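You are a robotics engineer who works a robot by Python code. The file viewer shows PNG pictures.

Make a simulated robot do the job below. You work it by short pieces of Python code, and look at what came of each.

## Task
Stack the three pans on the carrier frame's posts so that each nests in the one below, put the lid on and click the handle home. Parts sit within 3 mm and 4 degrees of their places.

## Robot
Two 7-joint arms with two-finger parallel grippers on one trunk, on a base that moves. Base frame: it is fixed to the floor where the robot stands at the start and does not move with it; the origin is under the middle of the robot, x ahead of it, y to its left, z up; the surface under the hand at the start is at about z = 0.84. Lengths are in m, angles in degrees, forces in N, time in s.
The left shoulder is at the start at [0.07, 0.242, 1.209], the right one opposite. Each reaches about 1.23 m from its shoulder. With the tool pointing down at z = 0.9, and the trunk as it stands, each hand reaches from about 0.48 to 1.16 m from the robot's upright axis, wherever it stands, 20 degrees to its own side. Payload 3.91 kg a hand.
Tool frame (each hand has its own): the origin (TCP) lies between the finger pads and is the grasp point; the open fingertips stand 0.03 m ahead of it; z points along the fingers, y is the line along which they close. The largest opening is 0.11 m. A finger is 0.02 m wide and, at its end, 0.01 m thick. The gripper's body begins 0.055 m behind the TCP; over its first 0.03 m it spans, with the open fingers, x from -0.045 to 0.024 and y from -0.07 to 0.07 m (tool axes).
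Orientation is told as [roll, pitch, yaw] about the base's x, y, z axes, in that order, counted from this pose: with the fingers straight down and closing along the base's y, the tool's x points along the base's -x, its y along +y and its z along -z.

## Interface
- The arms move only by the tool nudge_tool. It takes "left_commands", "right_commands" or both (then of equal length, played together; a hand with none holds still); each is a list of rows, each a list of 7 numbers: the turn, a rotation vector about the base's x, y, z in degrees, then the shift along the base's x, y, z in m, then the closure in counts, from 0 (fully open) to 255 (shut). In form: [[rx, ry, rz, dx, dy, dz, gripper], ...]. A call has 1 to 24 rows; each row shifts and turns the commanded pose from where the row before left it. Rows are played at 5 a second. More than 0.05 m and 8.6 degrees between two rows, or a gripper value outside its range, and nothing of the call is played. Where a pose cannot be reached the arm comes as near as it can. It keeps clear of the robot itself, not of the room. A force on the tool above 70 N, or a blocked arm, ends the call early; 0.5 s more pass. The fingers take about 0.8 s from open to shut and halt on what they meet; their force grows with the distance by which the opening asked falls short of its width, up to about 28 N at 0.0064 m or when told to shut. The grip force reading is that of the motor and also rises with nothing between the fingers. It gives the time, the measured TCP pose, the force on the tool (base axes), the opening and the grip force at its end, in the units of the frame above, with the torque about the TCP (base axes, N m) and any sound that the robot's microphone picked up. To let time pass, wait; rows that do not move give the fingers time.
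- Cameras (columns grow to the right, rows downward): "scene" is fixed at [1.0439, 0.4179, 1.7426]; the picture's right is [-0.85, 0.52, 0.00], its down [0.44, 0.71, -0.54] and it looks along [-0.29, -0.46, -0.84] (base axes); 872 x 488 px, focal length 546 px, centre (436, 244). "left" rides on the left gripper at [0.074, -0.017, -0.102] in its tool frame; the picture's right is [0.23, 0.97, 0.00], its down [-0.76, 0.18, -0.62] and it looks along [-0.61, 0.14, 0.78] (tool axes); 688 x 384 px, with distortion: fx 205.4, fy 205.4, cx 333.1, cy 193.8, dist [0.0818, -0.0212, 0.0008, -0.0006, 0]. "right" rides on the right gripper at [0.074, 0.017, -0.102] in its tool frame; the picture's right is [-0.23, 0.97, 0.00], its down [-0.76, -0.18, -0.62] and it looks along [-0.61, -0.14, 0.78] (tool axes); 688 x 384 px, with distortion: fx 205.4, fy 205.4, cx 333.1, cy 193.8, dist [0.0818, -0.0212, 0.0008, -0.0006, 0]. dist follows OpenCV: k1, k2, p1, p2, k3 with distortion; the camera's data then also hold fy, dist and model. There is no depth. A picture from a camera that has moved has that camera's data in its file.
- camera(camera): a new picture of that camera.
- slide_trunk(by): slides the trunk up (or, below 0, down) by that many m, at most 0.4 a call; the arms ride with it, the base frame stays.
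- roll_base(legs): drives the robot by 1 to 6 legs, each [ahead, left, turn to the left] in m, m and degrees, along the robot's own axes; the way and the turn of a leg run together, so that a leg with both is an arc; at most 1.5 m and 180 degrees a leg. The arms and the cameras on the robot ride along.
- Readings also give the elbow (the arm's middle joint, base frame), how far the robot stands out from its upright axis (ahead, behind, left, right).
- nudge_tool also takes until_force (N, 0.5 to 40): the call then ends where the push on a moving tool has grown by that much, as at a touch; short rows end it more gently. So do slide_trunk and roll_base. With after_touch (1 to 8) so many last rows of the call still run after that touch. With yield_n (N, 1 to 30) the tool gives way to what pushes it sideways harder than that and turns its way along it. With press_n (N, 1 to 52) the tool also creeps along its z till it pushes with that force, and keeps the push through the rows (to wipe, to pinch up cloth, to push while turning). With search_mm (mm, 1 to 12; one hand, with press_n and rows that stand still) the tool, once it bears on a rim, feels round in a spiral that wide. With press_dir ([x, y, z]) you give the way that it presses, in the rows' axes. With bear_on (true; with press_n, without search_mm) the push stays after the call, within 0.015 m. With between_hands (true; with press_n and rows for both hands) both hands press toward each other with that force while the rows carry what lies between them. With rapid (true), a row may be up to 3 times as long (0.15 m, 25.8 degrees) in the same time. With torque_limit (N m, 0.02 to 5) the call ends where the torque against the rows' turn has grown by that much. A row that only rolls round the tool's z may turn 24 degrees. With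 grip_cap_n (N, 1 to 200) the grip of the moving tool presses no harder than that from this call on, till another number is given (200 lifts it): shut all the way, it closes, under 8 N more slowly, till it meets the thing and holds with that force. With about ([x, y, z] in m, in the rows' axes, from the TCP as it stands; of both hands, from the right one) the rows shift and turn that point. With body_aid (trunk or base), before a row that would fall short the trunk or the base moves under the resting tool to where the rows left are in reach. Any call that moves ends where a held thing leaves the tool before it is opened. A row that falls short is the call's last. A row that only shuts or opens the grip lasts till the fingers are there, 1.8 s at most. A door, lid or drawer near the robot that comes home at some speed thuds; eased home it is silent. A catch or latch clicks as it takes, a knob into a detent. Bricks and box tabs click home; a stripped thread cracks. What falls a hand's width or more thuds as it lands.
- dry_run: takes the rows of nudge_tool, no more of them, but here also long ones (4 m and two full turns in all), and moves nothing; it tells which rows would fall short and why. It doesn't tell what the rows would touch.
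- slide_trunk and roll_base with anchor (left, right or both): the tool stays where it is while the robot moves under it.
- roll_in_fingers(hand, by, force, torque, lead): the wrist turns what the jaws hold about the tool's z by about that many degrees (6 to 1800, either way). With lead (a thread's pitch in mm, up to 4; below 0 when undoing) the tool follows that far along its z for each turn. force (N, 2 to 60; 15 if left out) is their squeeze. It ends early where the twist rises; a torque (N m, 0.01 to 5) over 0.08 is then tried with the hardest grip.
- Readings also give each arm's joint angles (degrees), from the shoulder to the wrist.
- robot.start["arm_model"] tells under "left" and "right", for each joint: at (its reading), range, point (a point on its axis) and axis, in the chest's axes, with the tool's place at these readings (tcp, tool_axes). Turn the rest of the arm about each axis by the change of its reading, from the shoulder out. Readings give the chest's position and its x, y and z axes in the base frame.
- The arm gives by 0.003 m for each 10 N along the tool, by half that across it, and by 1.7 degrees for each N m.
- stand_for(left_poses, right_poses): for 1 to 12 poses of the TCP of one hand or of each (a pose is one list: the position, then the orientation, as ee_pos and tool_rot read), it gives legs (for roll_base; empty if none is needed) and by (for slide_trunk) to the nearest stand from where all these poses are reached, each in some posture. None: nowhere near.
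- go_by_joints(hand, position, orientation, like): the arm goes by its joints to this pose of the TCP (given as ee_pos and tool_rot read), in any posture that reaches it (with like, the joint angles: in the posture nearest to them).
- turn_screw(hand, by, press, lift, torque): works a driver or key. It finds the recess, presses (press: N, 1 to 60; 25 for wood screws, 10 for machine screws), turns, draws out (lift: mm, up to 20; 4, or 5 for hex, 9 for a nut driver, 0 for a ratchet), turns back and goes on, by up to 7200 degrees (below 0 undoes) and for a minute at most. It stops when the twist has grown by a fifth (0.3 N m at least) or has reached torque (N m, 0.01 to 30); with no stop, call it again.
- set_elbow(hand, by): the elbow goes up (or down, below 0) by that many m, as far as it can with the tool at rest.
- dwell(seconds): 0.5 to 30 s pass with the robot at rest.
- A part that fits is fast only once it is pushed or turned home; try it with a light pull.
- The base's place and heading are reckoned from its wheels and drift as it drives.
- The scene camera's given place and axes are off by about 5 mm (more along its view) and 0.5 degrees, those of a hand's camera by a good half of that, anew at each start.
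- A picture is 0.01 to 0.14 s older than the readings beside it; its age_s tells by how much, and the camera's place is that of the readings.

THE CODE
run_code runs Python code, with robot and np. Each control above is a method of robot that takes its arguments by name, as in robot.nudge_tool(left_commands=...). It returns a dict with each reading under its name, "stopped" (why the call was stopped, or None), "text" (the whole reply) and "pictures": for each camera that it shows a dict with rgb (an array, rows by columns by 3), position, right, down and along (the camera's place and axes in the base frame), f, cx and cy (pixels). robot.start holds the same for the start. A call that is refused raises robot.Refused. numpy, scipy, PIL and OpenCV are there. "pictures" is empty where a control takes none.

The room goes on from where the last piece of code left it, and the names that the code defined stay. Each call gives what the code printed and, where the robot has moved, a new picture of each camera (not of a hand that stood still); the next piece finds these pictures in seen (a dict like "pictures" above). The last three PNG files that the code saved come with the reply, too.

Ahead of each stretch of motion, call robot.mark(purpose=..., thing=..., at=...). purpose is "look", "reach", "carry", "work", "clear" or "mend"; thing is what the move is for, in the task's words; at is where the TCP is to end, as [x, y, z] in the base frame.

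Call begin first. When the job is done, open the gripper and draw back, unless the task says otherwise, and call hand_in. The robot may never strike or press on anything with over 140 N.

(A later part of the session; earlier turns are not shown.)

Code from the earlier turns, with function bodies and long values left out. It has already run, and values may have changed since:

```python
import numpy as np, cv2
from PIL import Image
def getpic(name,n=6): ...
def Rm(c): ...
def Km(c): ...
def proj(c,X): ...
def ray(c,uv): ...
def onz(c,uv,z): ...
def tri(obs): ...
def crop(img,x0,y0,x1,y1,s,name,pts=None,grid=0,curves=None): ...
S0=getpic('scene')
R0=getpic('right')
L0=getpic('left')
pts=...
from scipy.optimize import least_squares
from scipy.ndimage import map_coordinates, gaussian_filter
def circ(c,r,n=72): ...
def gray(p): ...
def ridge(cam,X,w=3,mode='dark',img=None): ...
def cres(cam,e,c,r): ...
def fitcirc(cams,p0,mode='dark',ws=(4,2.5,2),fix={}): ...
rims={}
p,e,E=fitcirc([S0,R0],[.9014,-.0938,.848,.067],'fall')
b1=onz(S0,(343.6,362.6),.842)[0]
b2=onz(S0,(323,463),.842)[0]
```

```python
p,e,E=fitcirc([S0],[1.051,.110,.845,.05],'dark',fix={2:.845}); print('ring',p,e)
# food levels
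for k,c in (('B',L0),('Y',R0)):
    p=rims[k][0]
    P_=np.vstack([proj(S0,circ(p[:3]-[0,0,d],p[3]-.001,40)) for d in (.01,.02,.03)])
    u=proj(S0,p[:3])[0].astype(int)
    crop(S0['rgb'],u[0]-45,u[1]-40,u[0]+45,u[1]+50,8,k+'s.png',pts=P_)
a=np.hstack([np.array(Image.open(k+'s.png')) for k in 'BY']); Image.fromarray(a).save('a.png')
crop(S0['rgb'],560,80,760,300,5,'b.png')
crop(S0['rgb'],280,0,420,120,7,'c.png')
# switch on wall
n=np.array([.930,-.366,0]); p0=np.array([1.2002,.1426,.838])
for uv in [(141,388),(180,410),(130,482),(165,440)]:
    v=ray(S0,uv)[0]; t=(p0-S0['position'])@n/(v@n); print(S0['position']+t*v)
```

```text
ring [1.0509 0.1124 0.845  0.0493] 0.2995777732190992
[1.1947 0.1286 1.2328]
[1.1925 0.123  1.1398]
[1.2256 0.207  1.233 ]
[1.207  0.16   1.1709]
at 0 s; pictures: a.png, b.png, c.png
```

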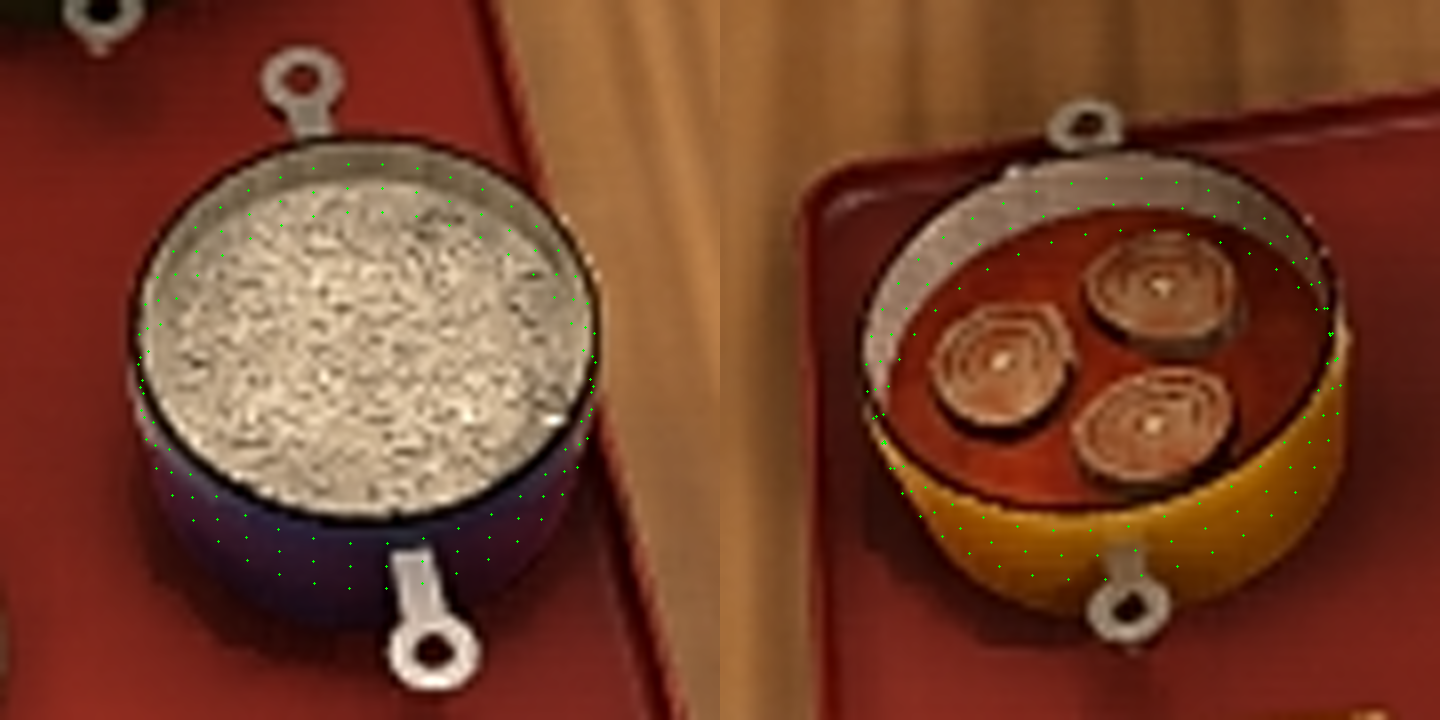

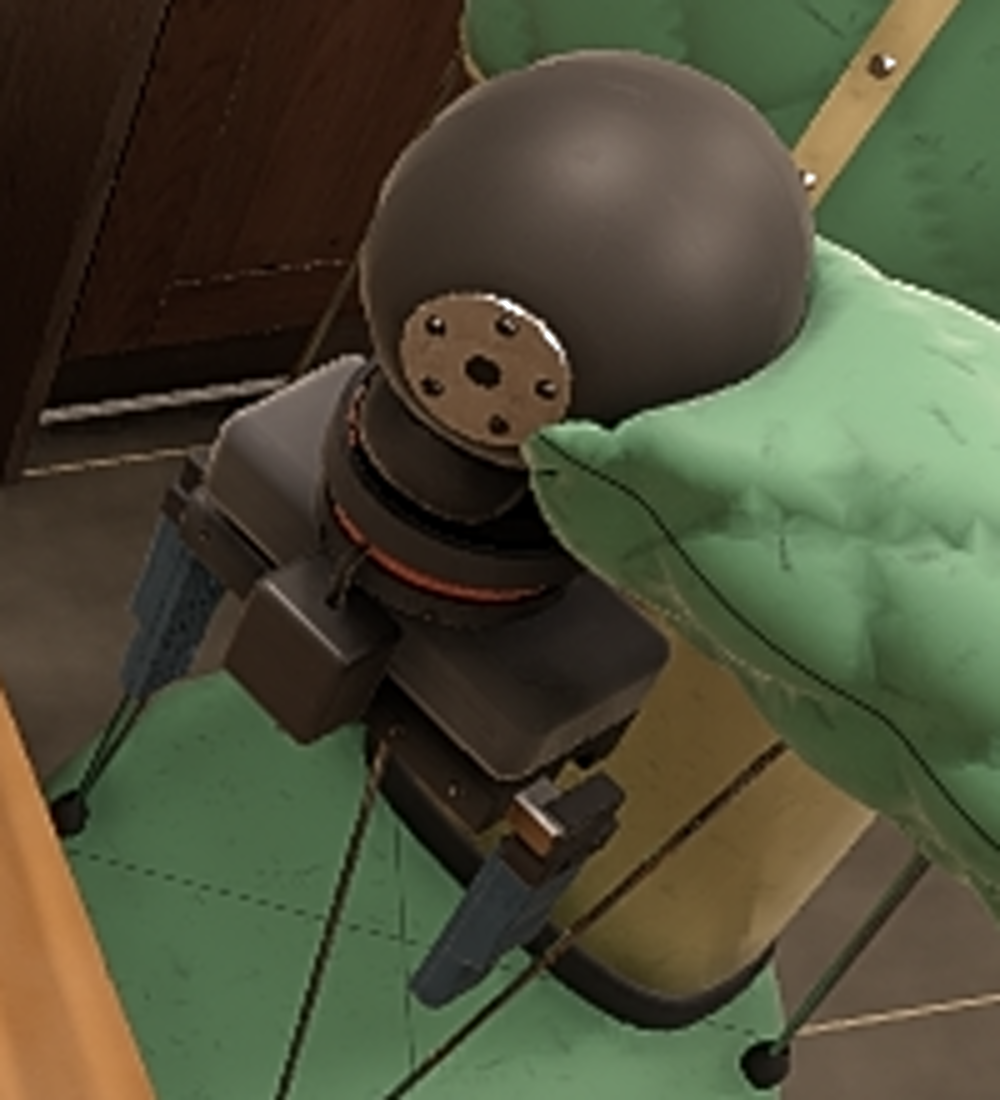

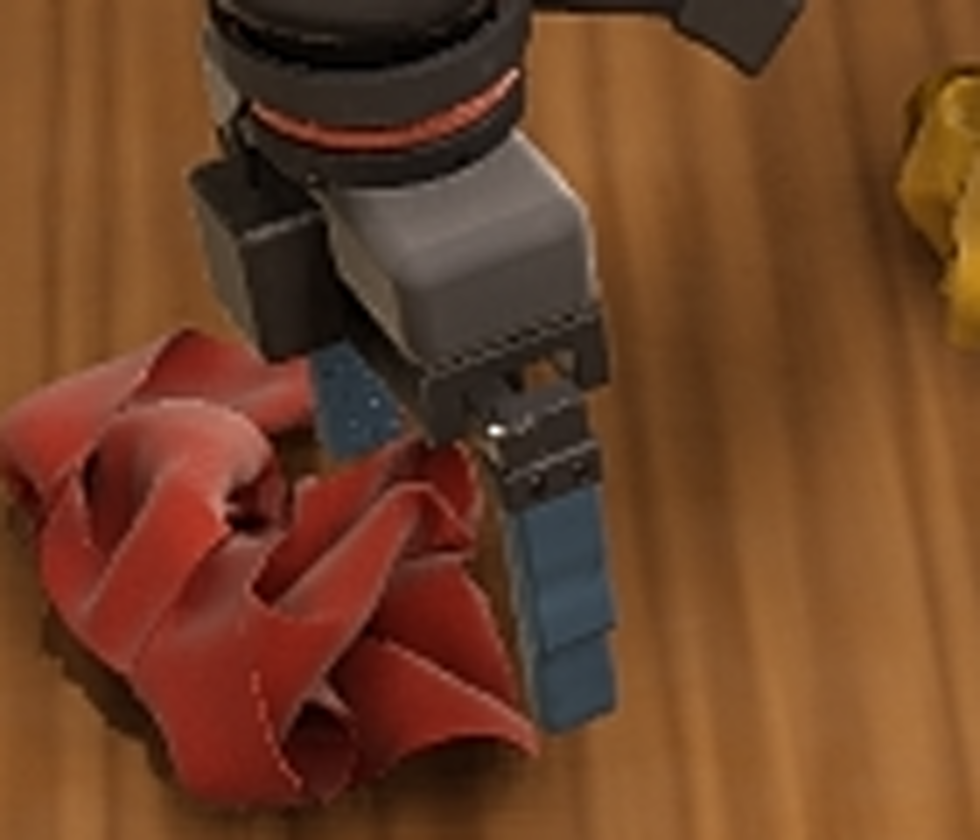

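```python
from scipy.spatial.transform import Rotation as Rot, Slerp
R_dn=np.diag([-1.,1,-1])
def toolR(rpy): return Rot.from_euler('xyz',rpy,degrees=True).as_matrix()@R_dn
def rpyof(R): return Rot.from_matrix(R@R_dn.T).as_euler('xyz',degrees=True)
def u2(a): return np.array([np.cos(np.radians(a)),np.sin(np.radians(a)),0])
last=robot.start
def longrows(p0,r0,wps,g=200):
    rows=[];p=np.array(p0,float);R=toolR(r0)
    for q,r in wps:
        R2=toolR(r); rv=Rot.from_matrix(R2@R.T).as_rotvec(degrees=True)
        rows.append([*map(float,rv),*map(float,np.array(q)-p),g]);p=np.array(q,float);R=R2
    return rows
FC=np.array([1.051,.111,0]);FA=52.4
Z=lambda z:np.array([0,0,z])
for k in 'BYG':
  for al in (0,15,30):
    p=rims[k][0]; c=np.r_[p[:2],0]
    g=c+p[3]*u2(159-al); f=FC+p[3]*u2(FA+90-al)
    w=[(g+Z(1.0),[0,0,69-al]),(g+Z(.905),[0,0,69-al]),(g+Z(1.0),[0,0,69-al]),(f+Z(1.08),[0,0,FA-al]),(f+Z(.91),[0,0,FA-al])]
    r=robot.dry_run(right_commands=longrows(last['right_ee_pos'],last['right_tool_rot'],w))
    print(k,al,r['text'])
print(r.keys())
```

```text
B 0 right hand would fall short: row 4, 5 (row 4: joint 7 at its end (1 is at the shoulder); short by 0.346 m and 15.0 degrees; another posture of the arm reaches the last pose; with body_aid the robot looks for a place from which the rows are in reach)
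B 15 right hand would fall short: row 4, 5 (row 4: joint 7 at its end (1 is at the shoulder); short by 0.041 m and 2.0 degrees; another posture of the arm reaches the last pose; with body_aid the robot looks for a place from which the rows are in reach)
B 30 right hand would fall short: row 5 (row 5: joint 7 at its end (1 is at the shoulder); short by 0.011 m and 0.0 degrees; the last pose is in reach with the trunk moved by -0.05 m; with body_aid the robot looks for a place from which the rows are in reach)
Y 0 right hand would fall short: row 1, 2, 3, 4, 5 (row 1: joint 7 at its end (1 is at the shoulder); short by 0.056 m and 30.0 degrees; another posture of the arm reaches the last pose; with body_aid the robot looks for a place from which the rows are in reach)
Y 15 right hand would fall short: row 1, 2, 3, 4, 5 (row 1: joint 7 at its end (1 is at the shoulder); short by 0.037 m and 15.0 degrees; another posture of the arm reaches the last pose; with body_aid the robot looks for a place from which the rows are in reach)
Y 30 every row is in reach
G 0 right hand would fall short: row 1, 2, 3, 4, 5 (row 1: joint 7 at its end (1 is at the shoulder); short by 0.045 m and 16.0 degrees; another posture of the arm reaches the last pose; with body_aid the robot looks for a place from which the rows are in reach)
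G 15 right hand would fall short: row 4, 5 (row 4: joint 7 at its end (1 is at the shoulder); short by 0.04 m and 1.0 degrees; another posture of the arm reaches the last pose; with body_aid the robot looks for a place from which the rows are in reach)
G 30 every row is in reach
dict_keys(['stopped', 'text', 'every row is in reach', 'pictures'])
at 0 s; pictures: scene
```

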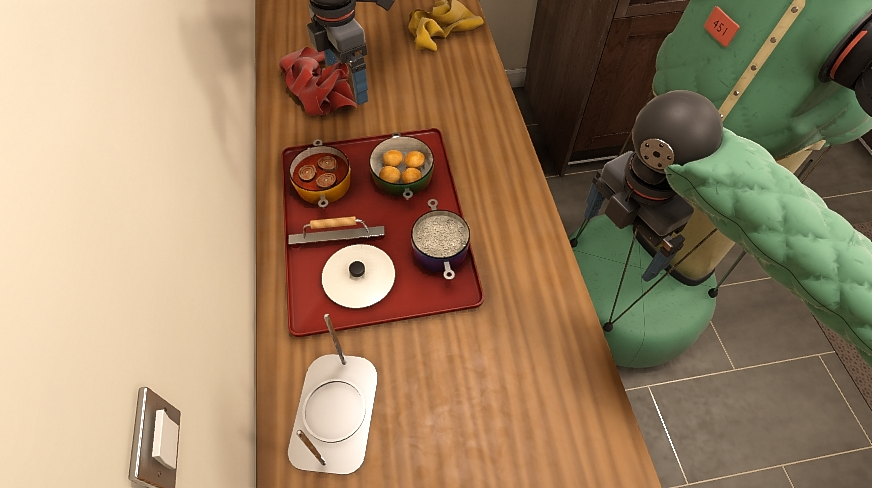

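```python
for k in 'BYG':
  for al in (15,):
    p=rims[k][0]; c=np.r_[p[:2],0]
    g=c+p[3]*u2(159-al); f=FC+p[3]*u2(FA+90-al)
    w=[(g+Z(1.0),[0,0,69-al]),(g+Z(.905),[0,0,69-al]),(g+Z(1.0),[0,0,69-al]),(f+Z(1.08),[0,0,FA-al]),(f+Z(.91),[0,0,FA-al])]
    L=longrows(last['left_ee_pos'],last['left_tool_rot'],w)
    Rr=[[0,0,0,-.22,-.3,0,0]]+[[0]*7]*5
    r=robot.dry_run(left_commands=[[0]*7]+L,right_commands=Rr)
    print(k,al,r['text'])
    print('  alone',robot.dry_run(left_commands=L)['text'])
w=[([.897,-.193,1.0],[0,0,-24.7]),([.897,-.193,.9],[0,0,-24.7]),([.897,-.193,1.1],[0,0,-24.7]),(FC+Z(1.12),[0,0,FA]),(FC+Z(1.06),[0,0,FA])]
print(robot.dry_run(left_commands=[[0]*7]+longrows(last['left_ee_pos'],last['left_tool_rot'],w),right_commands=Rr)['text'])
print({k:v for k,v in last.items() if k not in('pictures','arm_model','text')})
```

```text
B 15 every row is in reach
  alone every row is in reach
Y 15 every row is in reach
  alone left hand would fall short: row 1, 2, 3, 4 (row 1: the arm would meet the other arm; short by 0.107 m and 10.0 degrees; another posture of the arm reaches the last pose; with body_aid the robot looks for a place from which the rows are in reach)
G 15 every row is in reach
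  alone every row is in reach
every row is in reach
{'stopped': None, 'clock': 0.0, 'left_ee_pos': [0.6088, 0.1997, 1.14], 'left_tool_rot': [0.1, 0.1, 0.0], 'left_ft_force': [0.1, -0.1, 0.0], 'left_torque': [-0.02, -0.01, -0.02], 'left_opening': 0.1101, 'left_finger_force': 0.1, 'left_joint angles': [84.3, 52.0, -67.4, 125.4, -82.7, 106.6, -106.2], 'left_elbow': [0.432, 0.647, 1.1868], 'right_ee_pos': [0.7779, -0.3211, 1.126], 'right_tool_rot': [0.0, 0.0, 0.0], 'right_ft_force': [0.3, 0.8, 0.3], 'right_torque': [0.0, -0.02, -0.01], 'right_opening': 0.1099, 'right_finger_force': 0.1, 'right_joint angles': [72.1, 49.2, -52.6, 102.6, -97.4, 115.0, -132.2], 'right_elbow': [0.4363, -0.6328, 1.115], 'trunk travel left (down, up)': [-0.654, 0.286], 'robot x, y, heading': [-0.001, -0.0002, 0.0], 'stands out': [0.844, 0.27, 0.737, 0.732], 'chest position': [0.0114, 0.0008, 1.2085], 'chest axes': [[1.0, 0.0, -0.0094], [0.0, 1.0, 0.0003], [0.0094, -0.0003, 1.0]]}
at 0 s; pictures: scene
```

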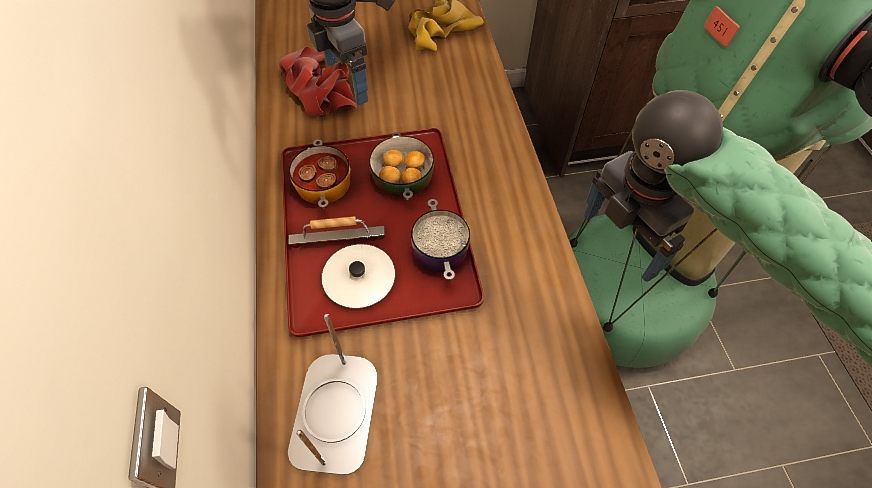

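```python
from scipy.ndimage import gaussian_filter1d
def cnt(o): return float(np.clip(255*(1-o/.11),0,255))
def plan(p0,R0_,wps,g0,g1,step=.04,astep=7.5,smooth=.02,nmin=2,gfrac=(0,.8)):
    P=[np.array(p0,float)]+[np.array(w[0],float) for w in wps]
    Rs=[R0_]+[w[1] if np.ndim(w[1])==2 else toolR(w[1]) for w in wps]
    RR=Rot.from_matrix(np.array(Rs))
    L=[max(np.linalg.norm(P[i+1]-P[i])/step,np.degrees((RR[i+1]*RR[i].inv()).magnitude())/astep,1e-6) for i in range(len(wps))]
    s=np.r_[0,np.cumsum(L)]; T=s[-1]
    N=600; ss=np.linspace(0,T,N)
    D=np.array([np.interp(ss,s,[p[k] for p in P]) for k in range(3)]).T
    if smooth and len(wps)>1:
        sig=smooth/step/T*N
        E=np.vstack([2*D[0]-D[:0:-1],D,2*D[-1]-D[-2::-1]])
        D=gaussian_filter1d(E,sig,axis=0)[N-1:2*N-1]
    n=max(nmin,int(np.ceil(T))+(2 if T>1.5 else 1))
    w=np.minimum(1,np.minimum(np.arange(1,n+1),np.arange(n,0,-1))/3.); t=np.r_[0,np.cumsum(w)]/w.sum()*T
    t=np.clip(t,0,T)
    Q=np.array([np.interp(t,ss,D[:,k]) for k in range(3)]).T; Q[0]=P[0];Q[-1]=P[-1]
    O=Slerp(s,RR)(t)
    rows=[]
    for i in range(n):
        f=np.clip(((i+1)/n-gfrac[0])/(gfrac[1]-gfrac[0]),0,1)
        rows.append([*map(float,(O[i+1]*O[i].inv()).as_rotvec(degrees=True)),*map(float,Q[i+1]-Q[i]),float(g0+(g1-g0)*f)])
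    return rows
G={'left':0.,'right':0.}
def show(r):
    print('stop:',r['stopped'],'| pos',r['left_ee_pos'],'rot',r['left_tool_rot'],'F',r['left_ft_force'],'T',r['left_torque'],'open',r['left_opening'],'grip',r['left_finger_force'],{k:v for k,v in r.items() if k not in robot.start and k!='pictures'})
def go(wps,g=None,hold=0,right=None,pk={},**kw):
    global last
    g=G['left'] if g is None else g
    rows=plan(last['left_ee_pos'],toolR(last['left_tool_rot']),wps,G['left'],g,**pk)+[[0,0,0,0,0,0,g]]*hold
    if right is not None: kw['right_commands']=(right+[[0]*6+[right[-1][6]]]*24)[:len(rows)]
    last=robot.nudge_tool(left_commands=rows,**kw); G['left']=g
    print(len(rows),'rows',end=' ');show(last); return last
views=[]
def snap(tag,n=6):
    L=getpic('left',n);S=getpic('scene',3)
    L['tcp']=np.array(last['left_ee_pos']);L['R']=toolR(last['left_tool_rot']);L['tag']=tag;L['S']=S;L['open']=last['left_opening']
    views.append(L);return L,S
L0['tcp']=np.array(robot.start['left_ee_pos']);L0['R']=toolR(robot.start['left_tool_rot'])
p=rims['B'][0]; gB=np.r_[p[:2],0]+p[3]*u2(144)
robot.mark(purpose='reach',thing='blue pan (smallest)',at=list(map(float,gB+Z(.909))))
go([(gB+Z(.99),[0,0,54])],g=cnt(.026))
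print(gB,last['text'])
L1,S1=snap('aboveB')
crop(L1['rgb'],0,0,688,384,2,'a.png',pts=np.vstack([proj(L1,circ(v[0][:3],v[0][3])) for k,v in rims.items() if k in 'B']))
```

```text
10 rows stop: None | pos [0.6941, -0.032, 0.9913] rot [-0.1, -0.3, 53.9] F [0.3, -0.6, 0.1] T [-0.03, 0.03, 0.03] open 0.0262 grip 0.0 {"left joints allow a turn about the tool's z of": [120.0, -220.0]}
[ 0.6928 -0.0315  0.    ] clock: 3.2
left_ee_pos: [0.6941, -0.032, 0.9913]
left_tool_rot: [-0.1, -0.3, 53.9]
left_ft_force: [0.3, -0.6, 0.1]
left_torque: [-0.03, 0.03, 0.03]
left_opening: 0.0262
left_finger_force: 0.0
left_joint angles: [82.0, 27.1, -83.1, 108.5, -96.6, 95.2, -45.5]
left_elbow: [0.5632, 0.4563, 1.1458]
right_ee_pos: [0.7768, -0.3214, 1.1256]
right_tool_rot: [0.0, 0.0, 0.0]
right_ft_force: [0.6, 0.2, -0.2]
right_torque: [-0.05, 0.02, -0.02]
right_opening: 0.1099
right_finger_force: 0.0
right_joint angles: [72.1, 49.2, -52.6, 102.8, -97.4, 115.1, -132.0]
right_elbow: [0.4383, -0.6297, 1.1173]
left joints allow a turn about the tool's z of: [120.0, -220.0]
trunk travel left (down, up): [-0.654, 0.286]
robot x, y, heading: [-0.001, -0.0002, 0.0]
stands out: [0.844, 0.27, 0.532, 0.734]
chest position: [0.0132, -0.0021, 1.2084]
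chest axes: [[0.9999, 0.0, -0.0103], [0.0, 1.0, 0.0021], [0.0103, -0.0021, 0.9999]]
at 3 s; pictures: scene, left, a.png
```

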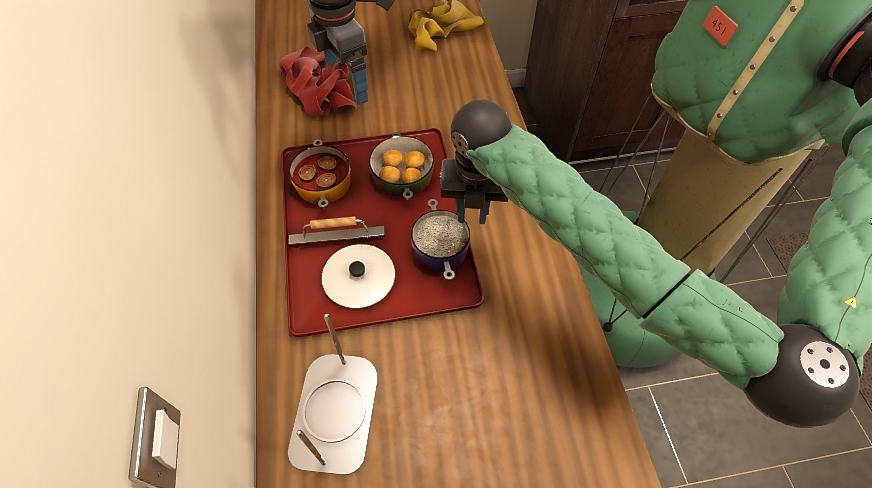

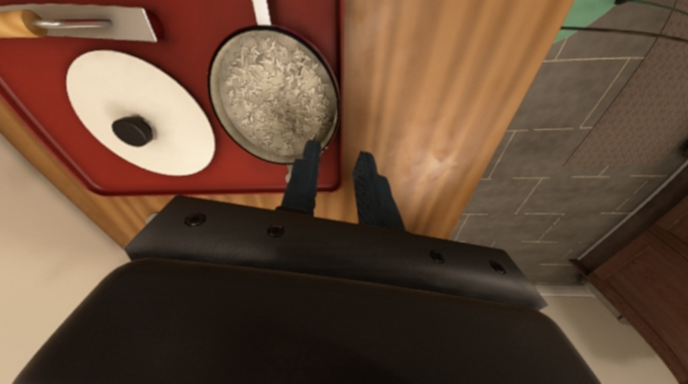

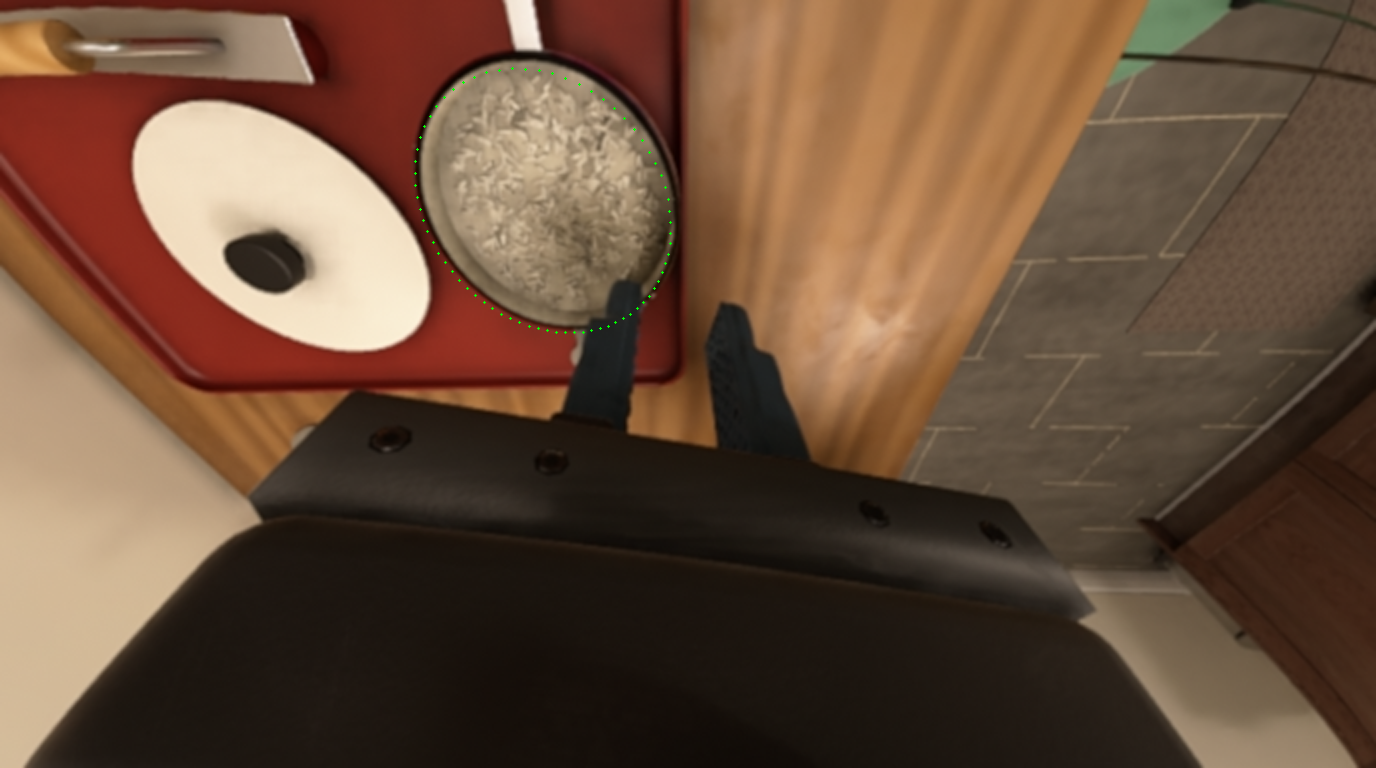

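```python
for L in (L0,L1):
    print(L['R'].T@(L['position']-L['tcp']), (Rm(L)@L['R']).ravel())
print(robot.start['pictures']['left']['position'],L0['position'],seen['left']['position'],L1['position'])
def fingpts(o):
    return np.array([[x,s*(o/2+t),.03] for s in (-1,1) for x in (.01,-.01) for t in (0,.01)])
for L,o,nm in ((L0,.11,'a'),(L1,.0262,'b')):
    X=L['tcp']+fingpts(o)@L['R'].T
    crop(np.clip((L['f32']/255)**.6*255,0,255).astype(np.uint8),220,110,450,210,6,nm+'.png',pts=proj(L,X),grid=10)
a=np.vstack([np.array(Image.open(k+'.png')) for k in 'ab']); Image.fromarray(a).save('a.png')
crop(L1['rgb'],20,0,360,200,4,'b.png',grid=10)
X=L1['tcp']+fingpts(.0262)@L1['R'].T
crop(S1['rgb'],430,170,520,240,10,'c.png',pts=proj(S1,X),grid=10)
```

```text
[ 0.072  -0.0168 -0.1013] [ 0.2289  0.9734 -0.0002 -0.7615  0.179  -0.6229 -0.6064  0.1428  0.7823]
[ 0.0723 -0.0155 -0.1003] [ 0.2266  0.974  -0.     -0.7615  0.1771 -0.6235 -0.6073  0.1413  0.7818]
[0.537  0.1827 1.2414] [0.537  0.1827 1.2414] [ 0.6636 -0.0999  1.0912] [ 0.6636 -0.0999  1.0912]
at 3 s; pictures: a.png, b.png, c.png
```

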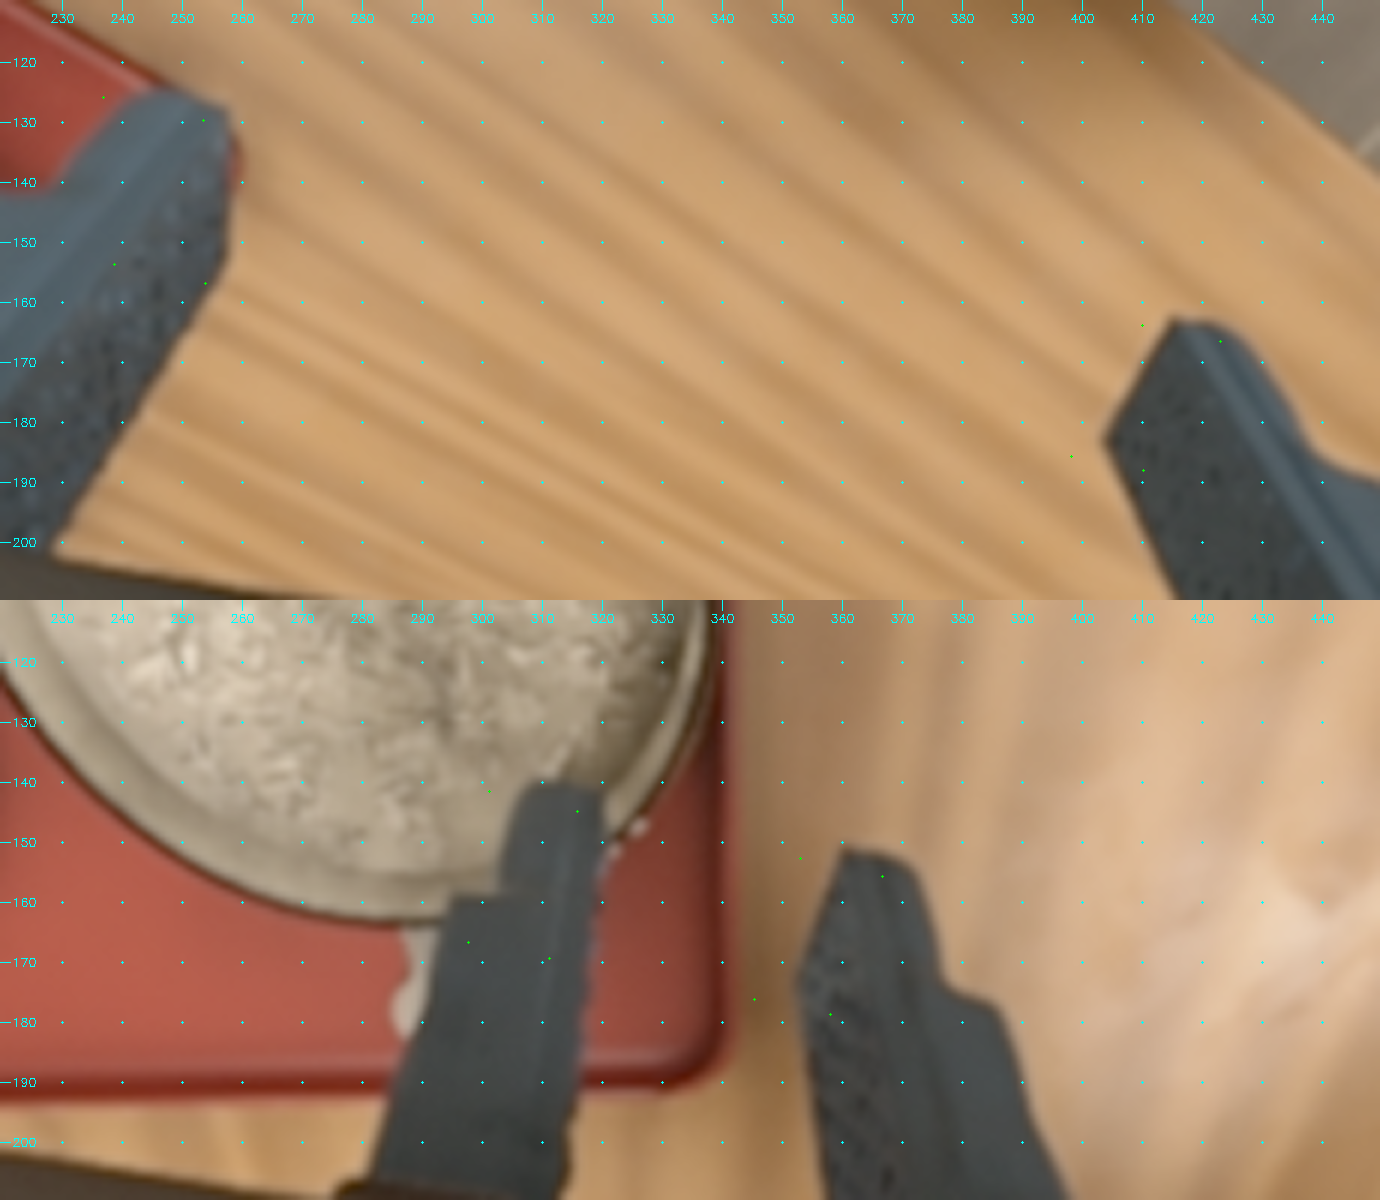

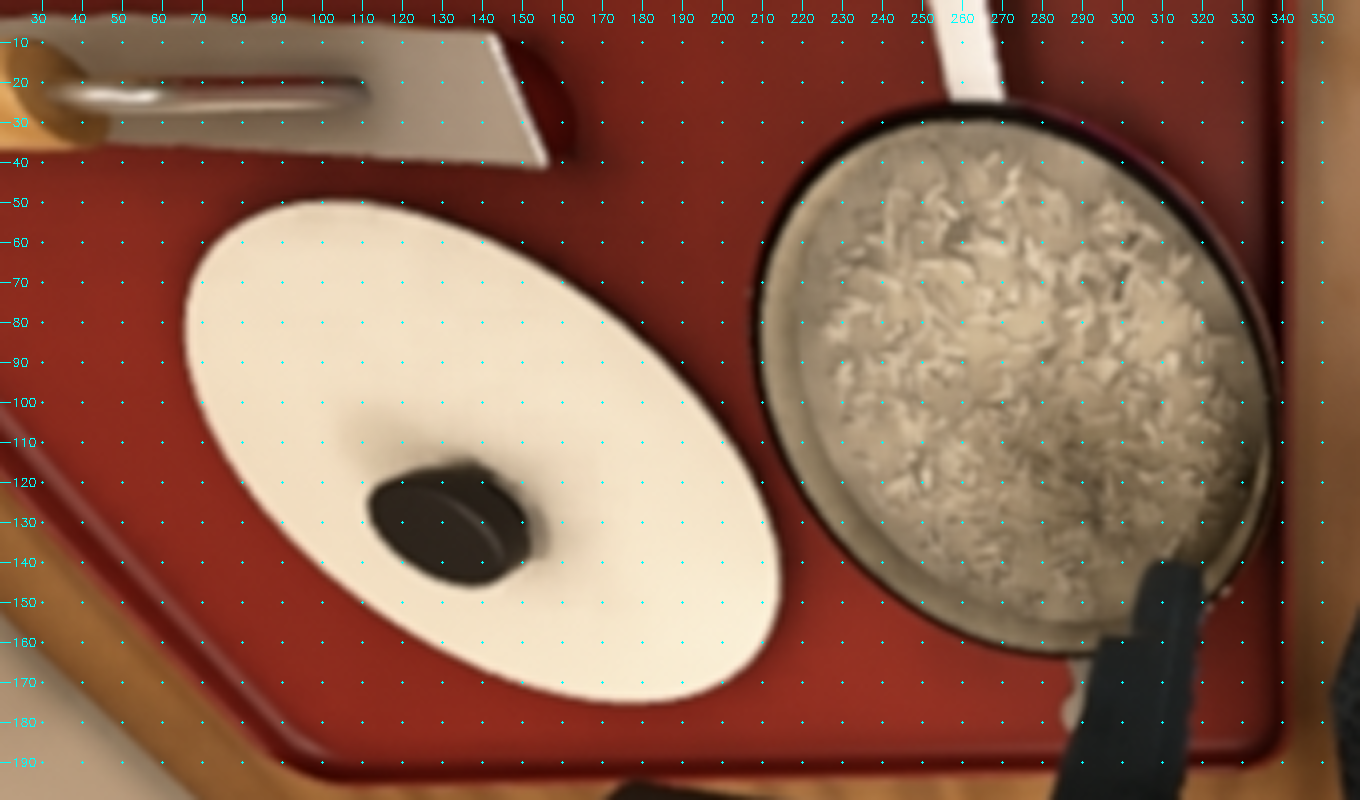

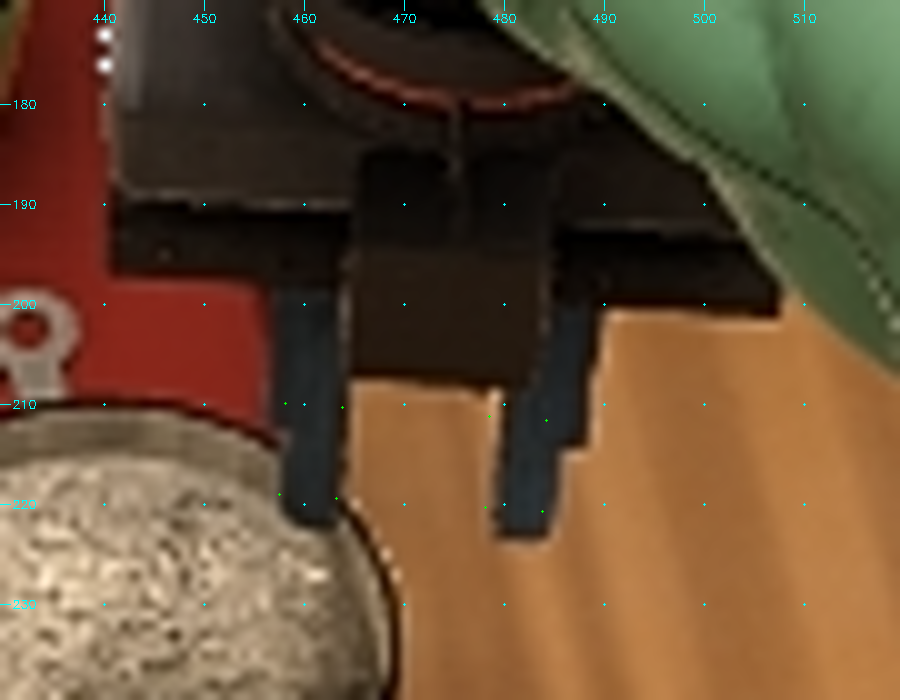

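```python
CT=np.array([.072,-.0168,-.1013]); CR=Rm(L0)@L0['R']   # reference camera-in-tool
def corr(c,d):
    R=Rm(c); R2=Rot.from_rotvec(d[3:6]).as_matrix()@R
    o=dict(c); o['position']=np.array(c['position'])+R.T@d[:3]; o['right'],o['down'],o['along']=R2; return o
toolcam={k:L0[k] for k in('f','fy','cx','cy','dist')}; toolcam.update(position=np.array([.074,-.017,-.102]),right=CR[0],down=CR[1],along=CR[2])
FO=[((1,1,.11),(415,162.5)),((-1,1,.11),(403.3,183)),((1,-1,.11),(258,127.5)),((-1,-1,.11),(257.7,153)),((1,1,.0262),(360,151)),((-1,1,.0262),(352.5,173.5)),((1,-1,.0262),(320.3,142))]
cams={'S':S0,'R':R0,'L0':L0,'L1':L1}
nm={id(S0):'S',id(R0):'R',id(L0):'L0'}
PO={k:[(nm[id(c)],uv) for c,uv in o] for k,o in pts.items()}
PO['bar_c1'].append(('L1',(143,8)));PO['bar_c2'].append(('L1',(156,41.3)))
CO={k:[(n,e) for n,e in zip(['S','R','L0'],rims[k][1])] for k in rims}
p,e,E=fitcirc([L1],rims['B'][0]+[-.005,-.002,0,0],ws=(6,3,2),fix={2:.9});CO['B'].append(('L1',E[0]));print(p,e)
p,e,E=fitcirc([L1],rims['lid'][0]+[-.005,-.002,0,0],'fall',ws=(6,3,2),fix={2:.85});CO['lid'].append(('L1',E[0]));print(p,e)
C0={k:rims[k][0].copy() for k in rims}; P0={k:tri([(cams[n],uv) for n,uv in o])[0] for k,o in PO.items()}
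KN=[(L1['tcp']+L1['R']@np.array([-.0095,s*.0135,.03]),uv) for s,uv in((-1,(463.4,222.3)),(1,(478.9,223.3)))]
def BA():
    Ls=[k for k in cams if k[0]=='L']
    def unpack(x):
        cc={'S':corr(S0,x[0:6]),'R':corr(R0,x[6:12])}; i=20
        for k in Ls: cc[k]=corr(cams[k],x[12:18]+x[i:i+6]); i+=6
        C={};Pp={}
        for k in CO: C[k]=x[i:i+4];i+=4
        for k in PO: Pp[k]=x[i:i+3];i+=3
        return cc,C,Pp
    pri=np.r_[[.005,.005,.008],[.008]*3,[.003]*3,[.005]*3,[.003]*3,[.005]*3,.001,.001,([.0007]*3+[.0017]*3)*len(Ls)]
    def f(x):
        cc,C,Pp=unpack(x); r=[]
        for k in CO:
            for n,e in CO[k]: r.append(cres(cc[n],e,C[k][:3],C[k][3])/.8)
        for k in PO:
            for n,uv in PO[k]: r.append((proj(cc[n],Pp[k])[0]-uv)/.6)
        tc=corr(toolcam,x[12:18])
        for (a,b,o),uv in FO: r.append((proj(tc,[a*(.01+x[18]),b*(o/2+x[19]),.03])[0]-uv)/1.5)
        for X,uv in KN: r.append((proj(cc['S'],X)[0]-uv)/1.)
        r=np.concatenate(r); r=np.sign(r)*np.sqrt(np.log1p(r**2))
        return np.r_[r,x[:len(pri)]/pri]
    x0=np.r_[np.zeros(len(pri)),np.concatenate([C0[k] for k in CO]),np.concatenate([P0[k] for k in PO])]
    s=least_squares(f,x0,x_scale=.001,max_nfev=25)
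    print('S',s.x[:6],'R',s.x[6:12],'L',s.x[12:20],'med',np.median(np.abs(s.fun))); print(s.x[20:len(pri)].reshape(-1,6))
    return s.x,*unpack(s.x)
xb,cc,C,Pp=BA()
for k in C: print(k,C[k])
for k in Pp: print(k,Pp[k])
```

```text
[ 0.733  -0.0661  0.9     0.0547] 0.12773031916045452
[ 0.8951 -0.0972  0.85    0.0688] 0.10034387888798857
S [-0.0035 -0.0061 -0.0058  0.0033 -0.0032  0.0022] R [ 0.001   0.0005  0.0004 -0.0025  0.0018 -0.0008] L [-0.0038  0.0028  0.0003  0.001  -0.0009  0.0007 -0.0004  0.001 ] med 0.17115619183170167
[[-0.0002 -0.0001 -0.0001  0.0003  0.0012  0.0006]
 [-0.      0.     -0.     -0.0004 -0.0013 -0.0005]]
Y [ 0.8609 -0.3377  0.8948  0.0602]
G [ 0.7049 -0.2709  0.8917  0.0669]
B [ 0.7371 -0.0651  0.9017  0.0547]
lid [ 0.9007 -0.0958  0.8496  0.0692]
Yl_far [ 0.8304 -0.4139  0.8816]
Yl_near [ 0.8902 -0.2596  0.8825]
G_near [ 0.7344 -0.1933  0.8792]
G_far [ 0.6754 -0.3484  0.8774]
B_far [ 0.7068 -0.1429  0.8885]
B_near [0.7658 0.0111 0.8884]
knob [ 0.9009 -0.0952  0.8746]
bar_c1 [ 0.808  -0.1641  0.8587]
bar_c2 [ 0.8175 -0.1447  0.8592]
bar_c3 [ 0.9779 -0.2441  0.8558]
bar_c4 [ 0.986  -0.2227  0.8578]
post1_b [1.0016 0.0446 0.842 ]
at 3 s; pictures: none, as the robot has not moved
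```

```python
gB=np.r_[C['B'][:2],0]+C['B'][3]*u2(144)
robot.mark(purpose='reach',thing='blue pan (smallest)',at=list(map(float,gB+Z(.9115))))
go([(gB+Z(.93),[0,0,54])])
go([(gB+Z(.9115),[0,0,54])],until_force=4)
L2,S2=snap('atB')
print(L2['R'].T@(L2['position']-L2['tcp']))
c2=corr(L2,xb[12:18])
crop(L2['rgb'],100,0,444,240,4,'a.png',pts=np.vstack([proj(c2,circ(C['B'][:3],C['B'][3])),proj(c2,Pp['B_far'])]),grid=10)
```

```text
4 rows stop: None | pos [0.6893, -0.0333, 0.9289] rot [0.0, 0.3, 54.2] F [-0.6, -0.7, 0.3] T [0.01, 0.02, -0.01] open 0.0262 grip 0.0 {"left joints allow a turn about the tool's z of": [120.0, -220.0]}
2 rows stop: stopped in row 2 (left hand): the force on the tool changed by as much as was asked; the commanded pose now lies on the row's line, as far along as the tool got | pos [0.6918, -0.0316, 0.9202] rot [0.0, 0.3, 54.2] F [-0.2, -0.1, -0.2] T [0.0, -0.02, 0.0] open 0.0262 grip 0.2 {"left joints allow a turn about the tool's z of": [120.0, -220.0], 'stopped in row 2 (left hand)': "the force on the tool changed by as much as was asked; the commanded pose now lies on the row's line, as far along as the tool got"}
[ 0.0732 -0.0171 -0.1036]
at 6 s; pictures: scene, left, a.png
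```

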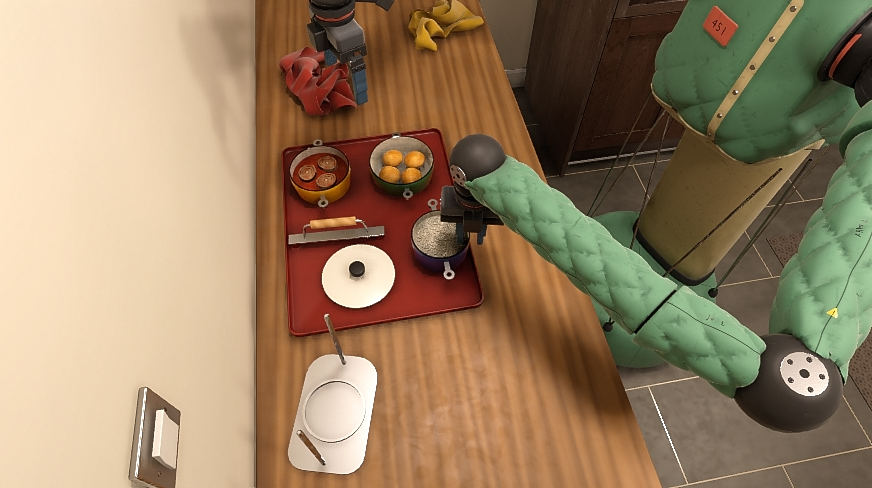

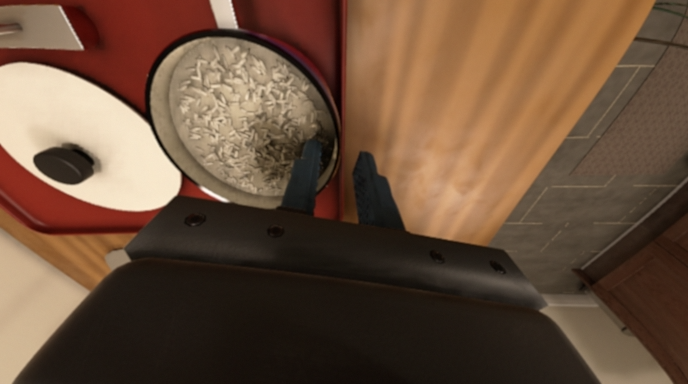

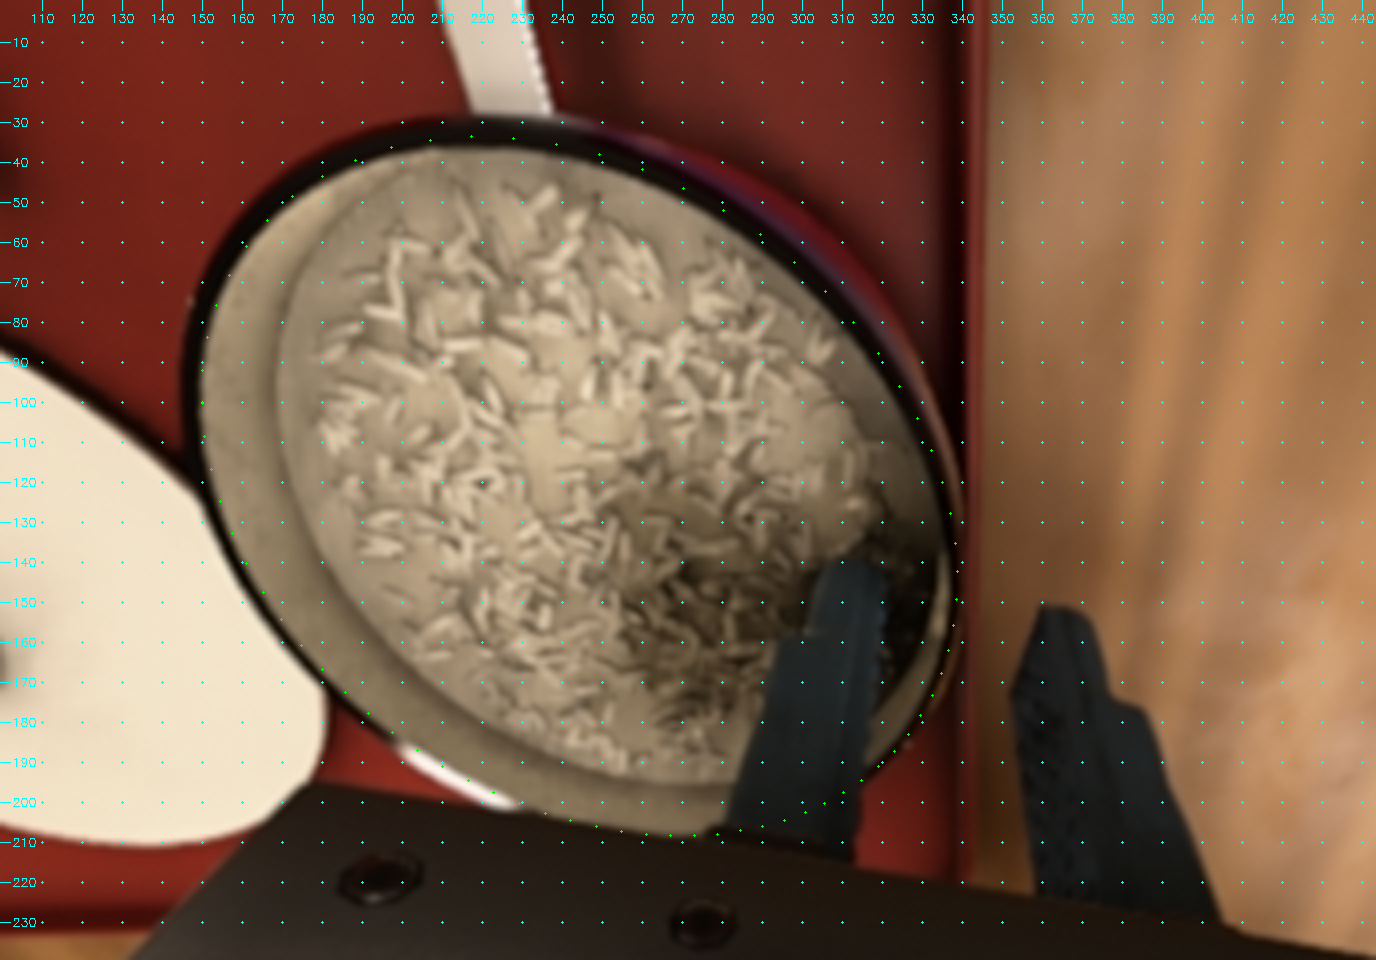

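```python
cams['L2']=L2
p,e,E=fitcirc([c2],C['B'],ws=(5,4,4),fix={3:.0547});CO['B'].append(('L2',E[0]));print(p,e)
PO['bar_c2'].append(('L2',(83,50)))
crop(L2['rgb'],0,0,200,240,4,'b.png',grid=10)
def ortho(c,cen,z,half=.06,res=.0004):
    g=np.arange(-half,half,res);X,Y=np.meshgrid(g,g)
    uv=proj(c,np.c_[cen[0]+X.ravel(),cen[1]+Y.ravel(),np.full(X.size,z)]).astype(np.float32).reshape(*X.shape,2)
    return cv2.remap(c['f32'],uv[...,0],uv[...,1],cv2.INTER_CUBIC)
c2b=dict(c2);c2b['position']=c2['position']+(C['B'][:3]-p[:3])
zs=np.arange(.87,.902,.001);sc=[]
for z in zs:
    a=ortho(cc['L1'],C['B'],z).mean(2);b=gaussian_filter(ortho(c2b,C['B'],z).mean(2),1.2)
    a-=gaussian_filter(a,6);b-=gaussian_filter(b,6)
    sc.append(gaussian_filter(a*b,10)/np.sqrt(gaussian_filter(a*a,10)*gaussian_filter(b*b,10)))
H=(C['B'][2]-zs[np.argmax(sc,0)])*1000
print(np.round(H[20:290:20,20:290:20]).astype(int))
print(L2['position'],L2['tcp'],rpyof(Rm(L2).T@CR),rpyof(Rm(L1).T@CR))
```

```text
[ 0.7376 -0.0651  0.9029  0.0547] 0.2014395515986151
[[32 32 11 14 16 18  0  0  0  0  0  0  4  0]
 [32  8 10 14 14 14 13 11  0  0  0  0  1  2]
 [32  8  9 15 14 15 15 17 14 15 12  0  0  2]
 [ 8  9 14 15 15 14 16 16 14 13 11 12  0  1]
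 [ 8 11 17 17 16 15 17 17 16 14 14 13  0  1]
 [ 8 15 17 18 17 18 20 15 17 14 12 14 14 16]
 [10 16 16 18 19 21 17 16 16 14 11 13 15 14]
 [10 17 17 19 19 18 16 15 14 15 13 13 15 15]
 [10 19 20 15 14 12 13 16 15 14 16 16 14 15]
 [17  0 21 25  9 11 13 16 15 16 20 17 14 17]
 [ 8  9  0  0 10 14 14 14 17 17 13 16 16 12]
 [32  9  6  7 12 15 18 14 17 14  0  1 17 18]
 [32  8  3  1  1 21 32 15 14 15  1  1  0  0]
 [32 20  3  1  2 27 32  0  6 16  0  1  1  2]]
[ 0.6632 -0.1005  1.0242] [ 0.6918 -0.0316  0.9202] [-0.1071  0.2033 54.2033] [-0.0993 -0.3424 53.762 ]
at 6 s; pictures: b.png
```

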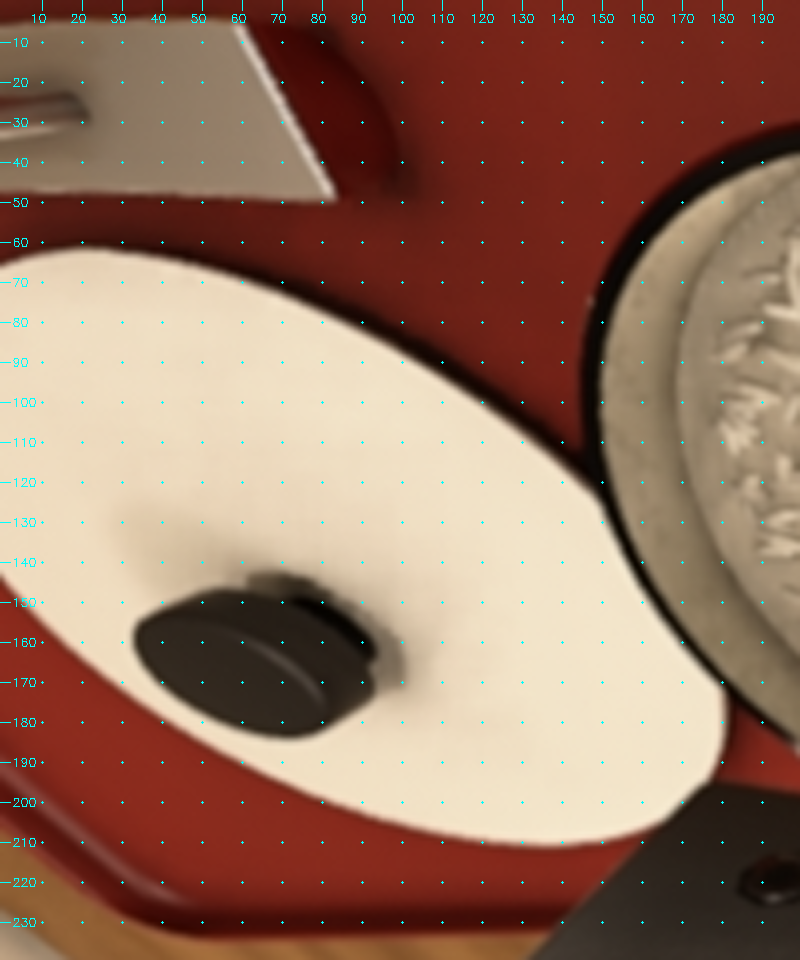

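```python
CMD={'p':np.array([.6918,-.0320,.9200]),'R':toolR([0,.3,54.2])}
def go(wps,g=None,hold=0,right=None,pk={},pre=[],**kw):
    global last
    g=G['left'] if g is None else g
    g0=pre[-1][6] if pre else G['left']
    rows=pre+plan(CMD['p'],CMD['R'],wps,g0,g,**pk)+[[0,0,0,0,0,0,g]]*hold
    if right is not None: kw['right_commands']=(right+[[0]*6+[right[-1][6]]]*24)[:len(rows)]
    last=robot.nudge_tool(left_commands=rows,**kw); G['left']=g
    if last['stopped']:
        CMD['p']=np.array(last['left_ee_pos']);CMD['R']=toolR(last['left_tool_rot'])
    else:
        CMD['p']=np.array(wps[-1][0],float);CMD['R']=wps[-1][1] if np.ndim(wps[-1][1])==2 else toolR(wps[-1][1])
    print(len(rows),'rows; cmd',CMD['p'],np.round(rpyof(CMD['R']),2),end=' ');show(last); return last
def show(r):
    print('stop:',r['stopped'],'\n   pos',r['left_ee_pos'],'rot',r['left_tool_rot'],'F',r['left_ft_force'],'T',r['left_torque'],'open',r['left_opening'],'grip',r['left_finger_force'],{k:v for k,v in r.items() if k not in robot.start and k!='pictures' and 'allow' not in k and 'stopped' not in k})
def snap(tag,n=6):
    L=getpic('left',n);S=getpic('scene',3)
    L['tcp']=np.array(last['left_ee_pos']);L['R']=toolR(last['left_tool_rot']);L['tag']=tag;L['S']=S;L['open']=last['left_opening'];L['cmd']=dict(CMD);L['rd']={k:v for k,v in last.items() if k!='pictures'}
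    views.append(L);return L,S
def grip(g,n=1,**kw):
    global last
    last=robot.nudge_tool(left_commands=[[0,0,0,0,0,0,g]]*n,**kw);G['left']=g;show(last)
go([(CMD['p']+[.0006,-.0005,-.0008],CMD['R'])],g=255,hold=3,pk=dict(gfrac=(0,.5)))
L3,S3=snap('gripB')
robot.mark(purpose='carry',thing='blue pan (smallest)',at=[1.018,.155,.92])
go([(CMD['p']+Z(.04),CMD['R'])],hold=2)
L4,S4=snap('liftB')
for L in (L3,L4): print(L['position'],L['R'].T@(L['position']-L['tcp']),rpyof(Rm(L).T@CR))
Image.fromarray(np.hstack([cv2.resize(L['rgb'][:240,120:400],None,fx=2.5,fy=2.5) for L in (L3,L4)])).save('a.png')
```

```text
5 rows; cmd [ 0.6924 -0.0325  0.9192] [ 0.   0.3 54.2] stop: None 
   pos [0.6918, -0.0321, 0.9206] rot [0.1, 0.3, 54.2] F [-0.6, 0.5, 2.3] T [-0.04, -0.03, -0.05] open 0.0035 grip 28.5 {'left_mean force': [-1.12, 0.69, 1.47], 'right_mean force': [0.24, 0.06, -0.23]}
5 rows; cmd [ 0.6924 -0.0325  0.9592] [ 0.   0.3 54.2] stop: None 
   pos [0.6935, -0.0328, 0.9595] rot [0.3, 0.1, 54.1] F [0.0, -0.2, -4.5] T [0.11, 0.18, -0.01] open 0.0035 grip 27.9 {'left_mean force': [-0.21, -0.19, -3.23], 'right_mean force': [0.25, 0.22, -0.08]}
[ 0.6632 -0.101   1.0246] [ 0.0732 -0.0169 -0.1036] [-0.0523  0.1905 54.1576]
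[ 0.6643 -0.1013  1.0621] [ 0.0728 -0.016  -0.1026] [ 0.2331  0.1013 53.9189]
at 9 s; pictures: scene, left, a.png
```

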